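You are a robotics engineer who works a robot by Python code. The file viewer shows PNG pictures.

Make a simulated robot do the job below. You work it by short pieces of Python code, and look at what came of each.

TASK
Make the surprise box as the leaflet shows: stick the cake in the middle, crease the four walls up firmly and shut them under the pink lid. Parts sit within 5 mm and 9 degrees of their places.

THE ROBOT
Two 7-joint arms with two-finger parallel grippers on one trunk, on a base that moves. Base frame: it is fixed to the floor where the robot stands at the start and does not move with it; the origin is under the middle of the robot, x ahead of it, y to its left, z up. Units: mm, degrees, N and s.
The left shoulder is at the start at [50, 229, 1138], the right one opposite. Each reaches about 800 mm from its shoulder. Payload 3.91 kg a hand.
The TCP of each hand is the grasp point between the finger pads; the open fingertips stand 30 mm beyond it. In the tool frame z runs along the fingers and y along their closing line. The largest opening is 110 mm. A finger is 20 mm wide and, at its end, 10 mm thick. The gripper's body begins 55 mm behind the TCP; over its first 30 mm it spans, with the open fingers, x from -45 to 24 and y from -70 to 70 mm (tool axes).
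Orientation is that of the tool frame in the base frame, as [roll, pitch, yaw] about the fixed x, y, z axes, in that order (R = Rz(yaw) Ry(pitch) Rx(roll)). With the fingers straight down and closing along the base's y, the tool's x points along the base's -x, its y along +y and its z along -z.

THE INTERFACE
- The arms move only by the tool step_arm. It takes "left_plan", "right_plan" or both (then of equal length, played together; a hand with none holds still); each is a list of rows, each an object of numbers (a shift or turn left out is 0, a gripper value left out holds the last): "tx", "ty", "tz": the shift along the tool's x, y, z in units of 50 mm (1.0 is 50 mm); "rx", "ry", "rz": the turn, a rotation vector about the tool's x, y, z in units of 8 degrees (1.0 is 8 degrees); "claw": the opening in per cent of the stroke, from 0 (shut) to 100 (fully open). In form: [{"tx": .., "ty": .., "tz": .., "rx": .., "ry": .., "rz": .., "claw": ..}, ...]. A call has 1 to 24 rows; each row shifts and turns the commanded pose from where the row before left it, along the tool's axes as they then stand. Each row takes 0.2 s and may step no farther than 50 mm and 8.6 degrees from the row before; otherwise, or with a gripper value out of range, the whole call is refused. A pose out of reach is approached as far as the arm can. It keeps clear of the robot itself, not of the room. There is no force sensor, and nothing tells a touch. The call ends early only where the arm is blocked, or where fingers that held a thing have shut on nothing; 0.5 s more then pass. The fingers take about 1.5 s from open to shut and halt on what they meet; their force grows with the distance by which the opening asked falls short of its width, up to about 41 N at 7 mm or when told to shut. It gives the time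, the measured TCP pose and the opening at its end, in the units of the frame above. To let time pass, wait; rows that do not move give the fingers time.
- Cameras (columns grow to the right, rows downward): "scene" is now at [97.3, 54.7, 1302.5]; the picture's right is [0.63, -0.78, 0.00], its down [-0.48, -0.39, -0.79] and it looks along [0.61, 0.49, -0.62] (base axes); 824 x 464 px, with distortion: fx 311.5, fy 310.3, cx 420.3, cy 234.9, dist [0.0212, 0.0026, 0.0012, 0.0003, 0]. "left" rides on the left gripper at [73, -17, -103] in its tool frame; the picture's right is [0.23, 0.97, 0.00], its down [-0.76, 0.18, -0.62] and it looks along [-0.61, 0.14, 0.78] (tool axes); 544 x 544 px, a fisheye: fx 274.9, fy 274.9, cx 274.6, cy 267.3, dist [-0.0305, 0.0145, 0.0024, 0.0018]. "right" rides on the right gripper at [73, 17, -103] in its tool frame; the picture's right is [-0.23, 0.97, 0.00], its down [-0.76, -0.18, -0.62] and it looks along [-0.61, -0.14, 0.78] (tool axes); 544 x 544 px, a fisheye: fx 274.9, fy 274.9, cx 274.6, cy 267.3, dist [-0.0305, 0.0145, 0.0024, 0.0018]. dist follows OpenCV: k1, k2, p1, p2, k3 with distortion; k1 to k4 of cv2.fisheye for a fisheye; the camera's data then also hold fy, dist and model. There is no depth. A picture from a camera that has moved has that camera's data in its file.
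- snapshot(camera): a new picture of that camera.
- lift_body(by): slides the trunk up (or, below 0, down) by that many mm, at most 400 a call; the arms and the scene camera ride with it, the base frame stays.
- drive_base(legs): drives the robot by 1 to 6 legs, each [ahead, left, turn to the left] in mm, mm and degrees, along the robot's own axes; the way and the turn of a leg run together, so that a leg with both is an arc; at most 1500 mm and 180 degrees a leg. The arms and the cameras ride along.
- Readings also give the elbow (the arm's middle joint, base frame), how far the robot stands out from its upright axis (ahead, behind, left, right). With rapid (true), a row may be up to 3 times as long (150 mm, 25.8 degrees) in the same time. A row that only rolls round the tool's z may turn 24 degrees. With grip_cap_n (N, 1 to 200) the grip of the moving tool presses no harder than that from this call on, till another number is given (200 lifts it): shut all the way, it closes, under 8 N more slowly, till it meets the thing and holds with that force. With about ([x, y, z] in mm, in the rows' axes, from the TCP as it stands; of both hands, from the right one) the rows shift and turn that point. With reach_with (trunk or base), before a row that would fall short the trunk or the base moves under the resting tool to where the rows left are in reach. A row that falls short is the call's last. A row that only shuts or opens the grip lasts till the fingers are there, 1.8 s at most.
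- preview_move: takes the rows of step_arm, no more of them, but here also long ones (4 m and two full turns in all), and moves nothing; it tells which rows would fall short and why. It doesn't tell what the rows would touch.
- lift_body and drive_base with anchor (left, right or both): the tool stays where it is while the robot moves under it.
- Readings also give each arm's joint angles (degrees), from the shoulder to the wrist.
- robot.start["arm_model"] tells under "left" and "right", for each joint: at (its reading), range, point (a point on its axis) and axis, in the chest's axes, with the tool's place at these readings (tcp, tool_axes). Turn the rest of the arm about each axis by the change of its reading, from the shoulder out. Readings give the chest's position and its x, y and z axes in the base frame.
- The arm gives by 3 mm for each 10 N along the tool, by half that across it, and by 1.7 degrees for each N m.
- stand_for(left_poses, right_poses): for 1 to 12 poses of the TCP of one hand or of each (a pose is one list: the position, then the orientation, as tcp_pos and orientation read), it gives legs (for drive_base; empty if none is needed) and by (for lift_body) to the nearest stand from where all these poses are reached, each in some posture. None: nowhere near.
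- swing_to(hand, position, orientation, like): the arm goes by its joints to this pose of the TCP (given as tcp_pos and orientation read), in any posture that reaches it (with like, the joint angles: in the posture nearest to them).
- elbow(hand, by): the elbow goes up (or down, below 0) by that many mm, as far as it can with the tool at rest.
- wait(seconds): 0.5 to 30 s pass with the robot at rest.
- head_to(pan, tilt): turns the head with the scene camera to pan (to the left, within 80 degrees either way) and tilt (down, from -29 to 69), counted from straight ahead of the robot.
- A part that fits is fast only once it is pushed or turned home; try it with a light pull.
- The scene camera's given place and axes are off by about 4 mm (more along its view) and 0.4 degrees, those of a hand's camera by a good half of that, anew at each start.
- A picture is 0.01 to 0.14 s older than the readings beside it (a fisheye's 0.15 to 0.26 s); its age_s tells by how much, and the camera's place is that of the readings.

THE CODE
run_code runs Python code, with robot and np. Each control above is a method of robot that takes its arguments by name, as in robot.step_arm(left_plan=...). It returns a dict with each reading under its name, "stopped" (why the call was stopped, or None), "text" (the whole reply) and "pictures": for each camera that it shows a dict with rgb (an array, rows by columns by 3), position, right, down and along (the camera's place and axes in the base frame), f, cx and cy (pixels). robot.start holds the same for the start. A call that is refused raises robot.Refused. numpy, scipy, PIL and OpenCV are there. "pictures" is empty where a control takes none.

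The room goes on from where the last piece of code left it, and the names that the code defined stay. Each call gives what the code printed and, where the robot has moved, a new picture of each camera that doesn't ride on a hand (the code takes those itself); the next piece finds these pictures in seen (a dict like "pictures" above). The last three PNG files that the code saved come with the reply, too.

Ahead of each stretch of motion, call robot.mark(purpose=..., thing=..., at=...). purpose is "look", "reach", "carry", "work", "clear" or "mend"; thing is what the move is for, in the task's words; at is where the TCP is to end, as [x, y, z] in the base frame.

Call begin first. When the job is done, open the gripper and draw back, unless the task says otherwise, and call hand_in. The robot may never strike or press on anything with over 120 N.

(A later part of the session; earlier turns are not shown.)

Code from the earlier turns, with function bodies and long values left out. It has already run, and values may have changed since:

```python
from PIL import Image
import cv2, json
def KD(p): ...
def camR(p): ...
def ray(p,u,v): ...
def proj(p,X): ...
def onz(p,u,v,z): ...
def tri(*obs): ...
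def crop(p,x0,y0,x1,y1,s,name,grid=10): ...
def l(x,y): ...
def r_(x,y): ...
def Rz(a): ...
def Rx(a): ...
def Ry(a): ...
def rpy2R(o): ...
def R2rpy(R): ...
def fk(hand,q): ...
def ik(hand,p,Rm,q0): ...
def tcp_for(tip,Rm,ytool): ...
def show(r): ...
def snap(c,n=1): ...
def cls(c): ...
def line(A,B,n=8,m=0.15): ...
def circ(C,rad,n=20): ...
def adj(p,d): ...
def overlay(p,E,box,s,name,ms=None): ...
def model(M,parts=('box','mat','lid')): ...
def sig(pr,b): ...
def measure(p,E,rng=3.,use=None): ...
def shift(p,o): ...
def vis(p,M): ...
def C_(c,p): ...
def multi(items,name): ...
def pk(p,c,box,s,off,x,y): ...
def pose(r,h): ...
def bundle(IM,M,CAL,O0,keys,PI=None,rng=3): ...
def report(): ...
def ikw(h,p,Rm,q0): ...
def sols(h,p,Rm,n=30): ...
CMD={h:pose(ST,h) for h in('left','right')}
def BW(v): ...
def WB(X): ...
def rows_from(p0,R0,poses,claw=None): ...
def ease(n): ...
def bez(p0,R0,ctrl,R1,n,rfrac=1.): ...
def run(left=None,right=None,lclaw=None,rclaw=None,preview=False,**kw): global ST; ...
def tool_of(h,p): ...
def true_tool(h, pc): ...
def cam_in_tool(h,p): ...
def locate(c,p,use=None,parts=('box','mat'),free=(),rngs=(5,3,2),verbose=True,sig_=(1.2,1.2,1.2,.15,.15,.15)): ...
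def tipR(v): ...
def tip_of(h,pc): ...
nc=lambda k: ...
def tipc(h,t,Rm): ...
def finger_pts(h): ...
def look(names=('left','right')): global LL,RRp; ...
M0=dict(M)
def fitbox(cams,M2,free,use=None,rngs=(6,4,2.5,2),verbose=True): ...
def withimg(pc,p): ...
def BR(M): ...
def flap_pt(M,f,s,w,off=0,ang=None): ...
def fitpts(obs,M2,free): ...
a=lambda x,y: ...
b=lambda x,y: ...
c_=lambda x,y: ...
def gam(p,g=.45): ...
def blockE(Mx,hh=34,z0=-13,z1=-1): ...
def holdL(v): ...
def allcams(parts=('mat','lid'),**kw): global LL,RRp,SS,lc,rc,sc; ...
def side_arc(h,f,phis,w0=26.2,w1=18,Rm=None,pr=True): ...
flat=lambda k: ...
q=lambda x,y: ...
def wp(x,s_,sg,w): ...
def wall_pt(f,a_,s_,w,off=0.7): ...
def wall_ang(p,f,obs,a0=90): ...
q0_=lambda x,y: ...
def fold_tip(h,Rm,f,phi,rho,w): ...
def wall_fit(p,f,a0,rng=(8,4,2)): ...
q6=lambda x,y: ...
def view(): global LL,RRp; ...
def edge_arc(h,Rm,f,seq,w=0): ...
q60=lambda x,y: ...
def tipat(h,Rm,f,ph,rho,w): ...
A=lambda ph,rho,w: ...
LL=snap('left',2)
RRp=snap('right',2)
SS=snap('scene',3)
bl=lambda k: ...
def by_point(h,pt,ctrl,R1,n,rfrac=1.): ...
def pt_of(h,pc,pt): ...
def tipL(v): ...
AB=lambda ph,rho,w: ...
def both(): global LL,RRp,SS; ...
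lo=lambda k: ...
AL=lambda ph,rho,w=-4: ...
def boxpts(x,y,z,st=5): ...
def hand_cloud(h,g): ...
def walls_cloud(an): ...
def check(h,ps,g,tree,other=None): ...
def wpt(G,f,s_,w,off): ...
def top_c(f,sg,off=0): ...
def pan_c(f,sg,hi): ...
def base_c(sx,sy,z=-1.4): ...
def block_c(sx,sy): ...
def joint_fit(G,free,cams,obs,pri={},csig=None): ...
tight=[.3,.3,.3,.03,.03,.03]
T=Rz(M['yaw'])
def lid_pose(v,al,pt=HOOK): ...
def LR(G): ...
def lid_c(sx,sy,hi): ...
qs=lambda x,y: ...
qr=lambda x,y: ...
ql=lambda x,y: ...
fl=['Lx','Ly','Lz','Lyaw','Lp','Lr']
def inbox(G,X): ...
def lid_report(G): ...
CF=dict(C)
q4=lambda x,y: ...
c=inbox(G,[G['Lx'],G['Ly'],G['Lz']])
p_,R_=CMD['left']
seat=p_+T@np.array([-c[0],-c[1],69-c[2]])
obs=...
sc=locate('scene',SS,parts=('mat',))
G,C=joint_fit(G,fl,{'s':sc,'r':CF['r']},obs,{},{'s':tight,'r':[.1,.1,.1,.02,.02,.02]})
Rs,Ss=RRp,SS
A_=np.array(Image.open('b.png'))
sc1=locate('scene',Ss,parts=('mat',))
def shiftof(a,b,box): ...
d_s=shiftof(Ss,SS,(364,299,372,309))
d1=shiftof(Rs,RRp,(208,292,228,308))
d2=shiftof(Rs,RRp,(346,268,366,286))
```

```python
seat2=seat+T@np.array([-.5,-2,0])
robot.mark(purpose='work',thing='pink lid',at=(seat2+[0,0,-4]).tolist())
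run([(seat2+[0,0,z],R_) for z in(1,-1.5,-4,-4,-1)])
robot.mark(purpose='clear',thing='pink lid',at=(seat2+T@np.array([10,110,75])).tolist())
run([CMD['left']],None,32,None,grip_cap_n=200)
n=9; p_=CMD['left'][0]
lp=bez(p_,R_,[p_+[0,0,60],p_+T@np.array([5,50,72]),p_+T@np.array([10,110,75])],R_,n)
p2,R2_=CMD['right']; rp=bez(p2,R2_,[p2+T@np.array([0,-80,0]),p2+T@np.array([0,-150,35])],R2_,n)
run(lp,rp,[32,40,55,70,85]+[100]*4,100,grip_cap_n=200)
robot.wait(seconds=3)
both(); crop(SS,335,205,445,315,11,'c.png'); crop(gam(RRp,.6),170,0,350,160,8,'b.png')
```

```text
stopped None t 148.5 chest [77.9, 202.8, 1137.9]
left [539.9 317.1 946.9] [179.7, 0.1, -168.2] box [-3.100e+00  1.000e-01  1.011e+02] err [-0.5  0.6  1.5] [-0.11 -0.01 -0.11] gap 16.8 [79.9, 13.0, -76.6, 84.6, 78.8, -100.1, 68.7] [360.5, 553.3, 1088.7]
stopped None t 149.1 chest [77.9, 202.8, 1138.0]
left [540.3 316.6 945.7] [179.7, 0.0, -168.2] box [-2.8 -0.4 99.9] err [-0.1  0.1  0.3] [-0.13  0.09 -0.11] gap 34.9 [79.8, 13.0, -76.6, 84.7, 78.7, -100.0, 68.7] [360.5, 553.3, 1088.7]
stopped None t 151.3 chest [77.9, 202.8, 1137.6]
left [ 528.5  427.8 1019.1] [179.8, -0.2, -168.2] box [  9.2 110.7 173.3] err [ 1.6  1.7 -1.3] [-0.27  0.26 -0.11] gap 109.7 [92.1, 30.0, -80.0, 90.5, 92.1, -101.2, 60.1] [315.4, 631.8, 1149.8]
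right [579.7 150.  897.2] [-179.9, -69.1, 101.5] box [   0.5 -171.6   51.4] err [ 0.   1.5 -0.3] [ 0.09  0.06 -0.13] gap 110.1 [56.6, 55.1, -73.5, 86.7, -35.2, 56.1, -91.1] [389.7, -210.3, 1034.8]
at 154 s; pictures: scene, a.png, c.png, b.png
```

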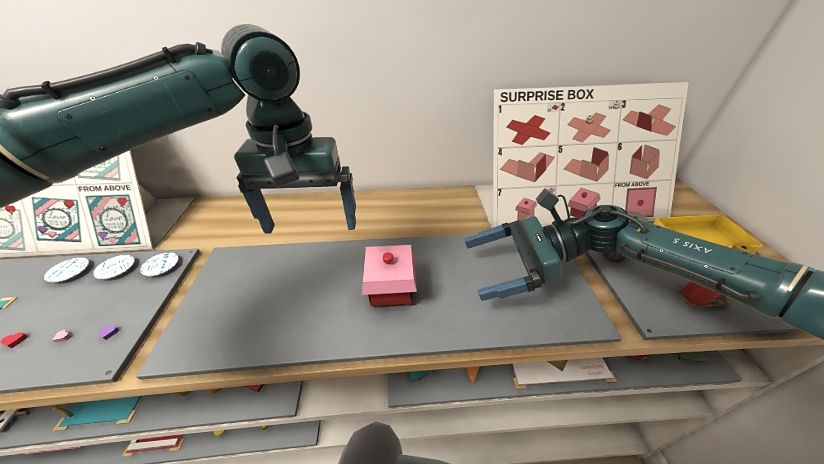

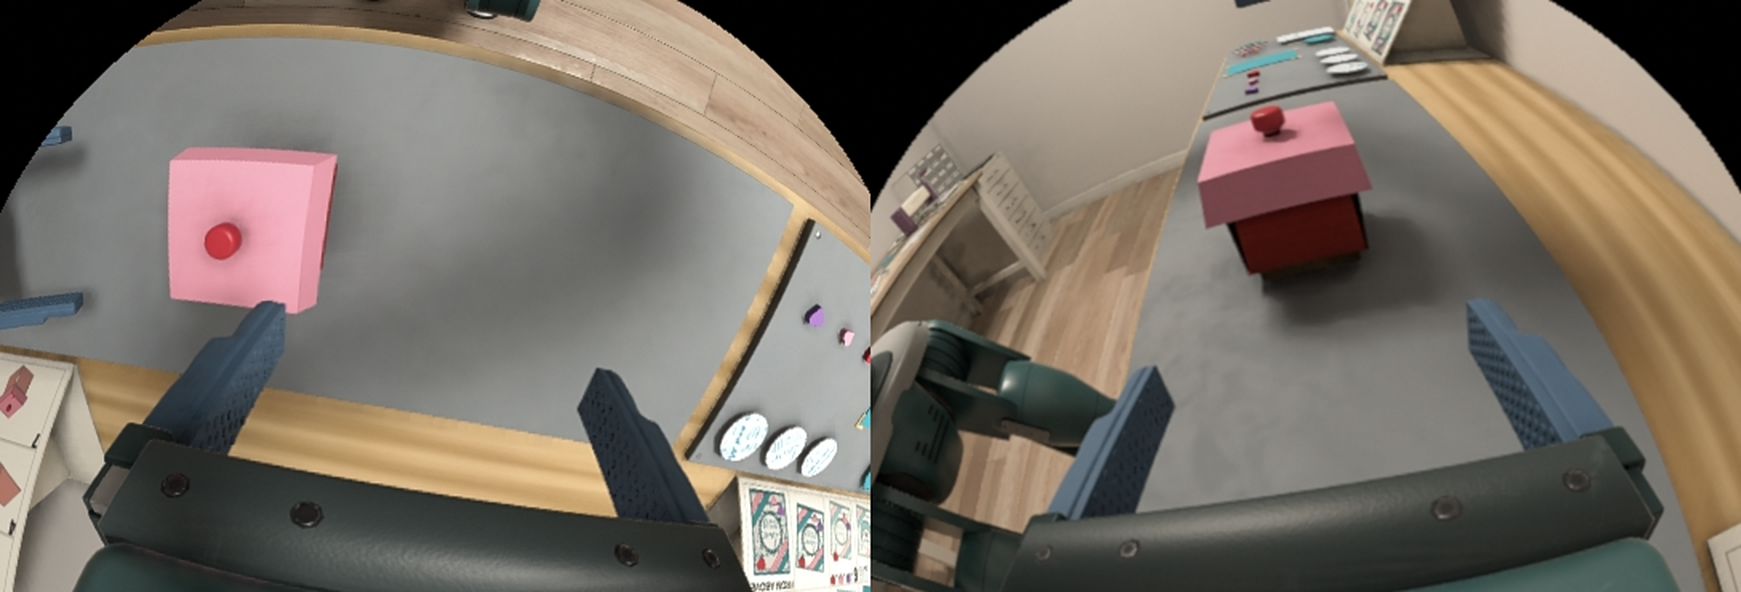

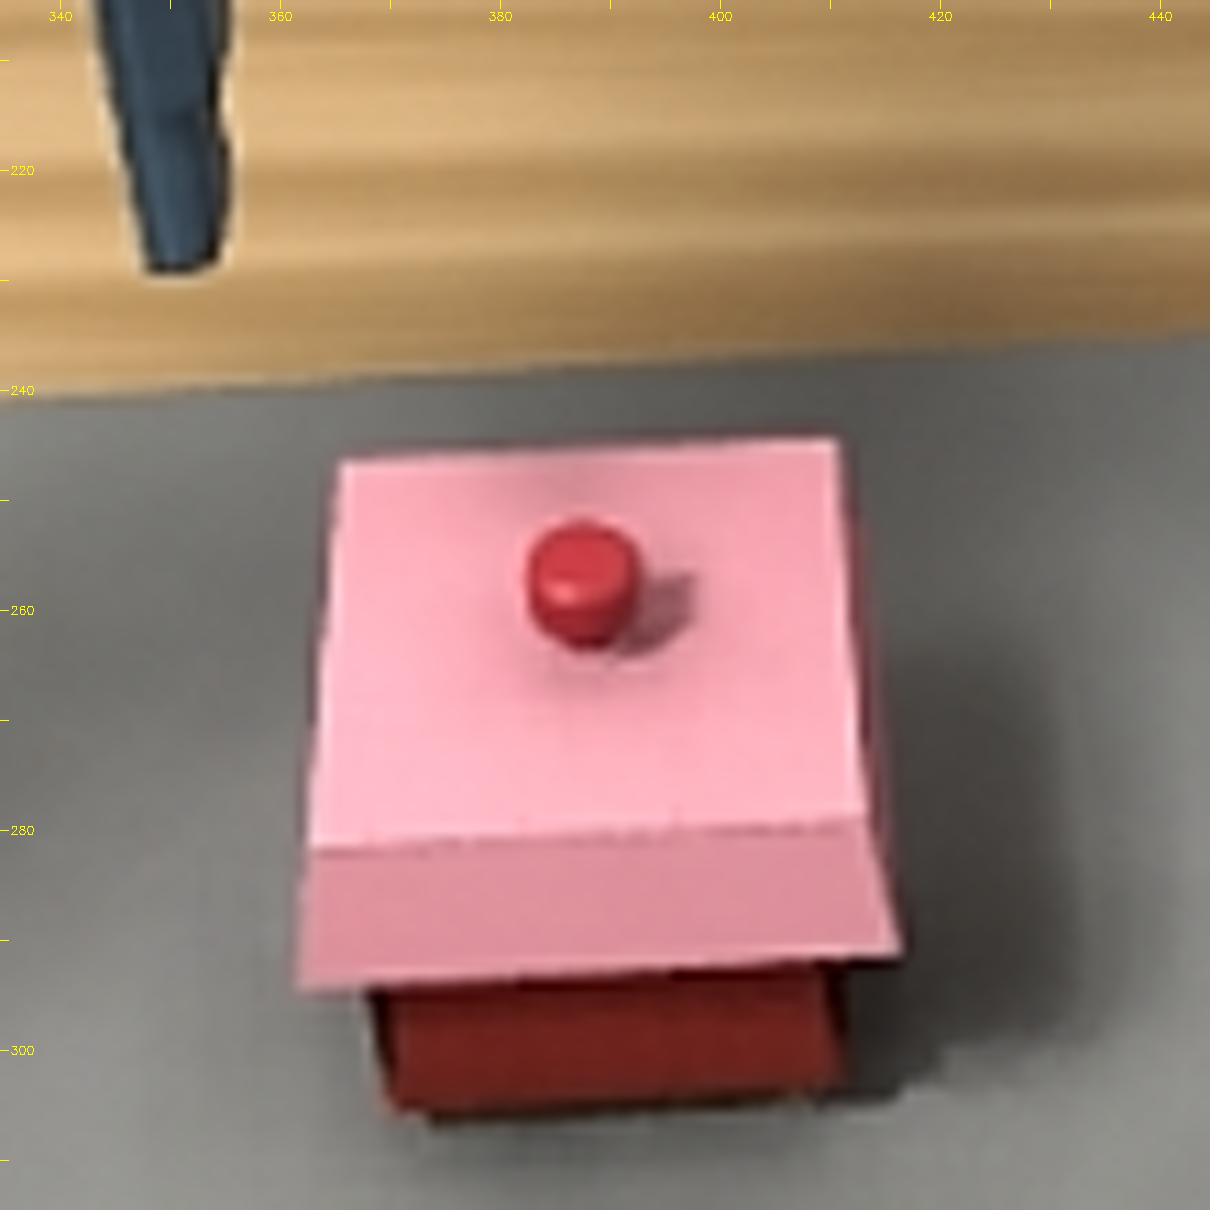

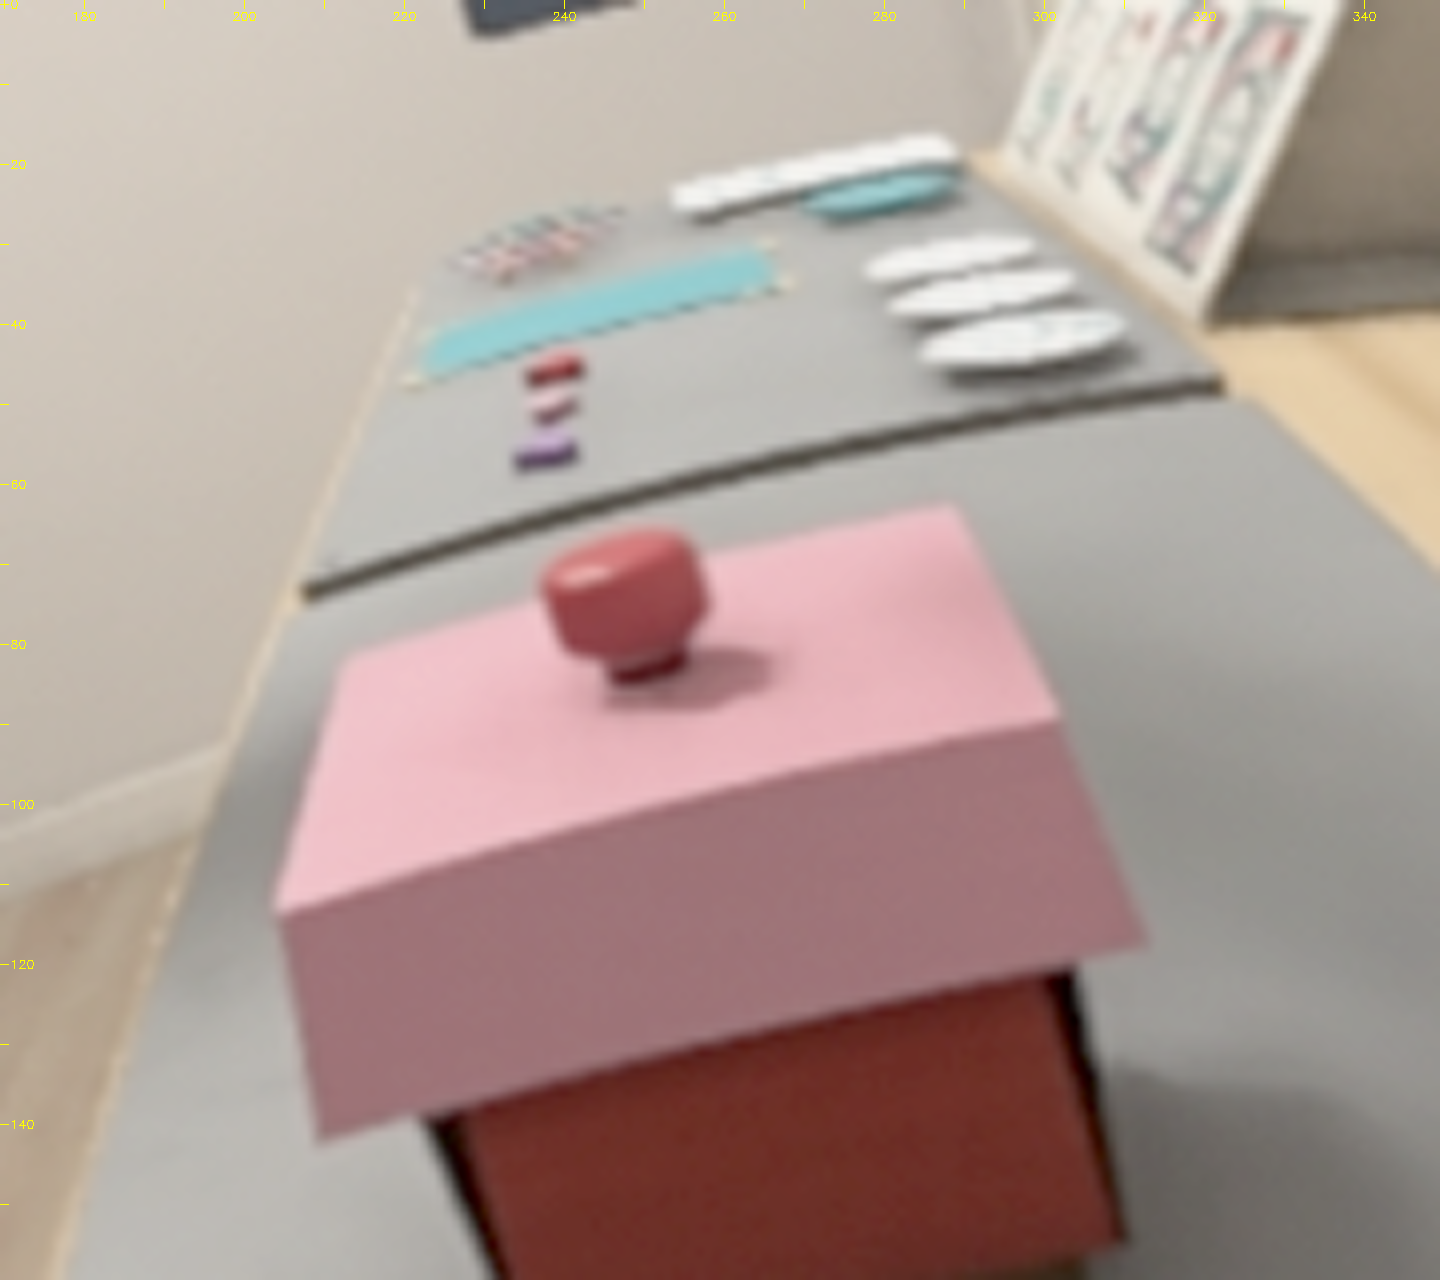

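```python
q8=lambda x,y:np.array([170+x/8-.5,y/8-.5]); qa=lambda x,y:np.array([x/1.6-.5,y/1.6-.5])
sc=locate('scene',SS,parts=('mat',)); lc=locate('left',LL,parts=('mat',))
obs=[('r',lid_c(-1,-1,1),q8(274,917)),('r',lid_c(-1,-1,0),q8(317,1146)),('r',lid_c(1,-1,0),q8(1152,946)),('r',lid_c(1,-1,1),q8(1061,715)),('r',lid_c(1,1,1),q8(955,502)),('r',lid_c(-1,1,1),q8(341,661)),('r',base_c(1,-1),q8(1132,1249)),('r',base_c(-1,-1),qa(1249.5-870.5,275.5)),
 ('s',lid_c(-1,1,1),qs(308,850)),('s',lid_c(-1,1,0),qs(296,992)),('s',lid_c(-1,-1,0),qs(905,954)),('s',lid_c(-1,-1,1),qs(870,817)),('s',lid_c(1,-1,1),qs(840,437)),('s',lid_c(1,1,1),qs(338,461)),('s',base_c(-1,1),qs(388,1114)),('s',base_c(-1,-1),qs(853,1082)),
 ('l',lid_c(-1,-1,1),qa(170,161)),('l',lid_c(1,-1,1),qa(170,298)),('l',lid_c(1,1,1),qa(298,313)),('l',lid_c(-1,1,0),qa(337,154))]
G,C=joint_fit(G,['cx','cy','yaw']+fl,{'s':sc,'r':C_('right',RRp),'l':lc},obs,{},{'s':tight}); print('lid top centre in box',inbox(G,[G['Lx'],G['Ly'],G['Lz']]).round(1),'base vs start',round(G['cx']-M0['cx'],1),round(G['cy']-M0['cy'],1))
Rs,Ls=RRp,LL
robot.wait(seconds=8); RRp=snap('right',2); LL=snap('left',2)
print('lid drift px',shiftof(Rs,RRp,(195,58,320,148)),shiftof(Ls,LL,(98,85,218,185)))
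```

```text
scene n 48 med 0.05 d [ 0.29 -0.81 -0.65 -0.   -0.01  0.02] {}
left n 37 med 0.04 d [ 0.33  0.95  2.34 -0.14  0.03 -0.02] {}
{'cx': (543.7, 0.6), 'cy': (317.3, 0.6), 'yaw': (12.3, 0.6), 'Lx': (541.9, 0.7), 'Ly': (316.7, 0.6), 'Lz': (914.9, 0.6), 'Lyaw': (12.2, 0.3), 'Lp': (-0.4, 0.4), 'Lr': (0.1, 0.4)}
cam d [[-0.03, 0.02, 0.11, -0.0, -0.0, -0.0], [-1.69, -0.56, 0.33, 0.02, 0.01, -0.24], [-1.73, -0.94, -0.38, 0.08, -0.13, 0.05]]
res [0.  0.4 0.3 0.4 0.5 0.6 0.5 0.6 0.6 0.6 0.5 0.3 0.5 0.5 0.1 0.3 0.6 0.7
 0.4 0.3]
lid top centre in box [-1.7  0.2 69.2] base vs start 0.8 -0.3
lid drift px [0.02 0.02] [0. 0.]
at 162 s; pictures: scene
```

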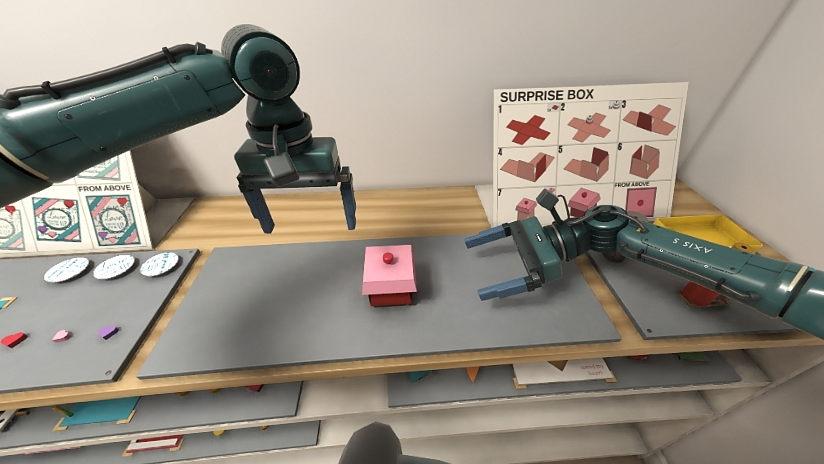

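Request:
hand_in()

```text
Handed in.
```

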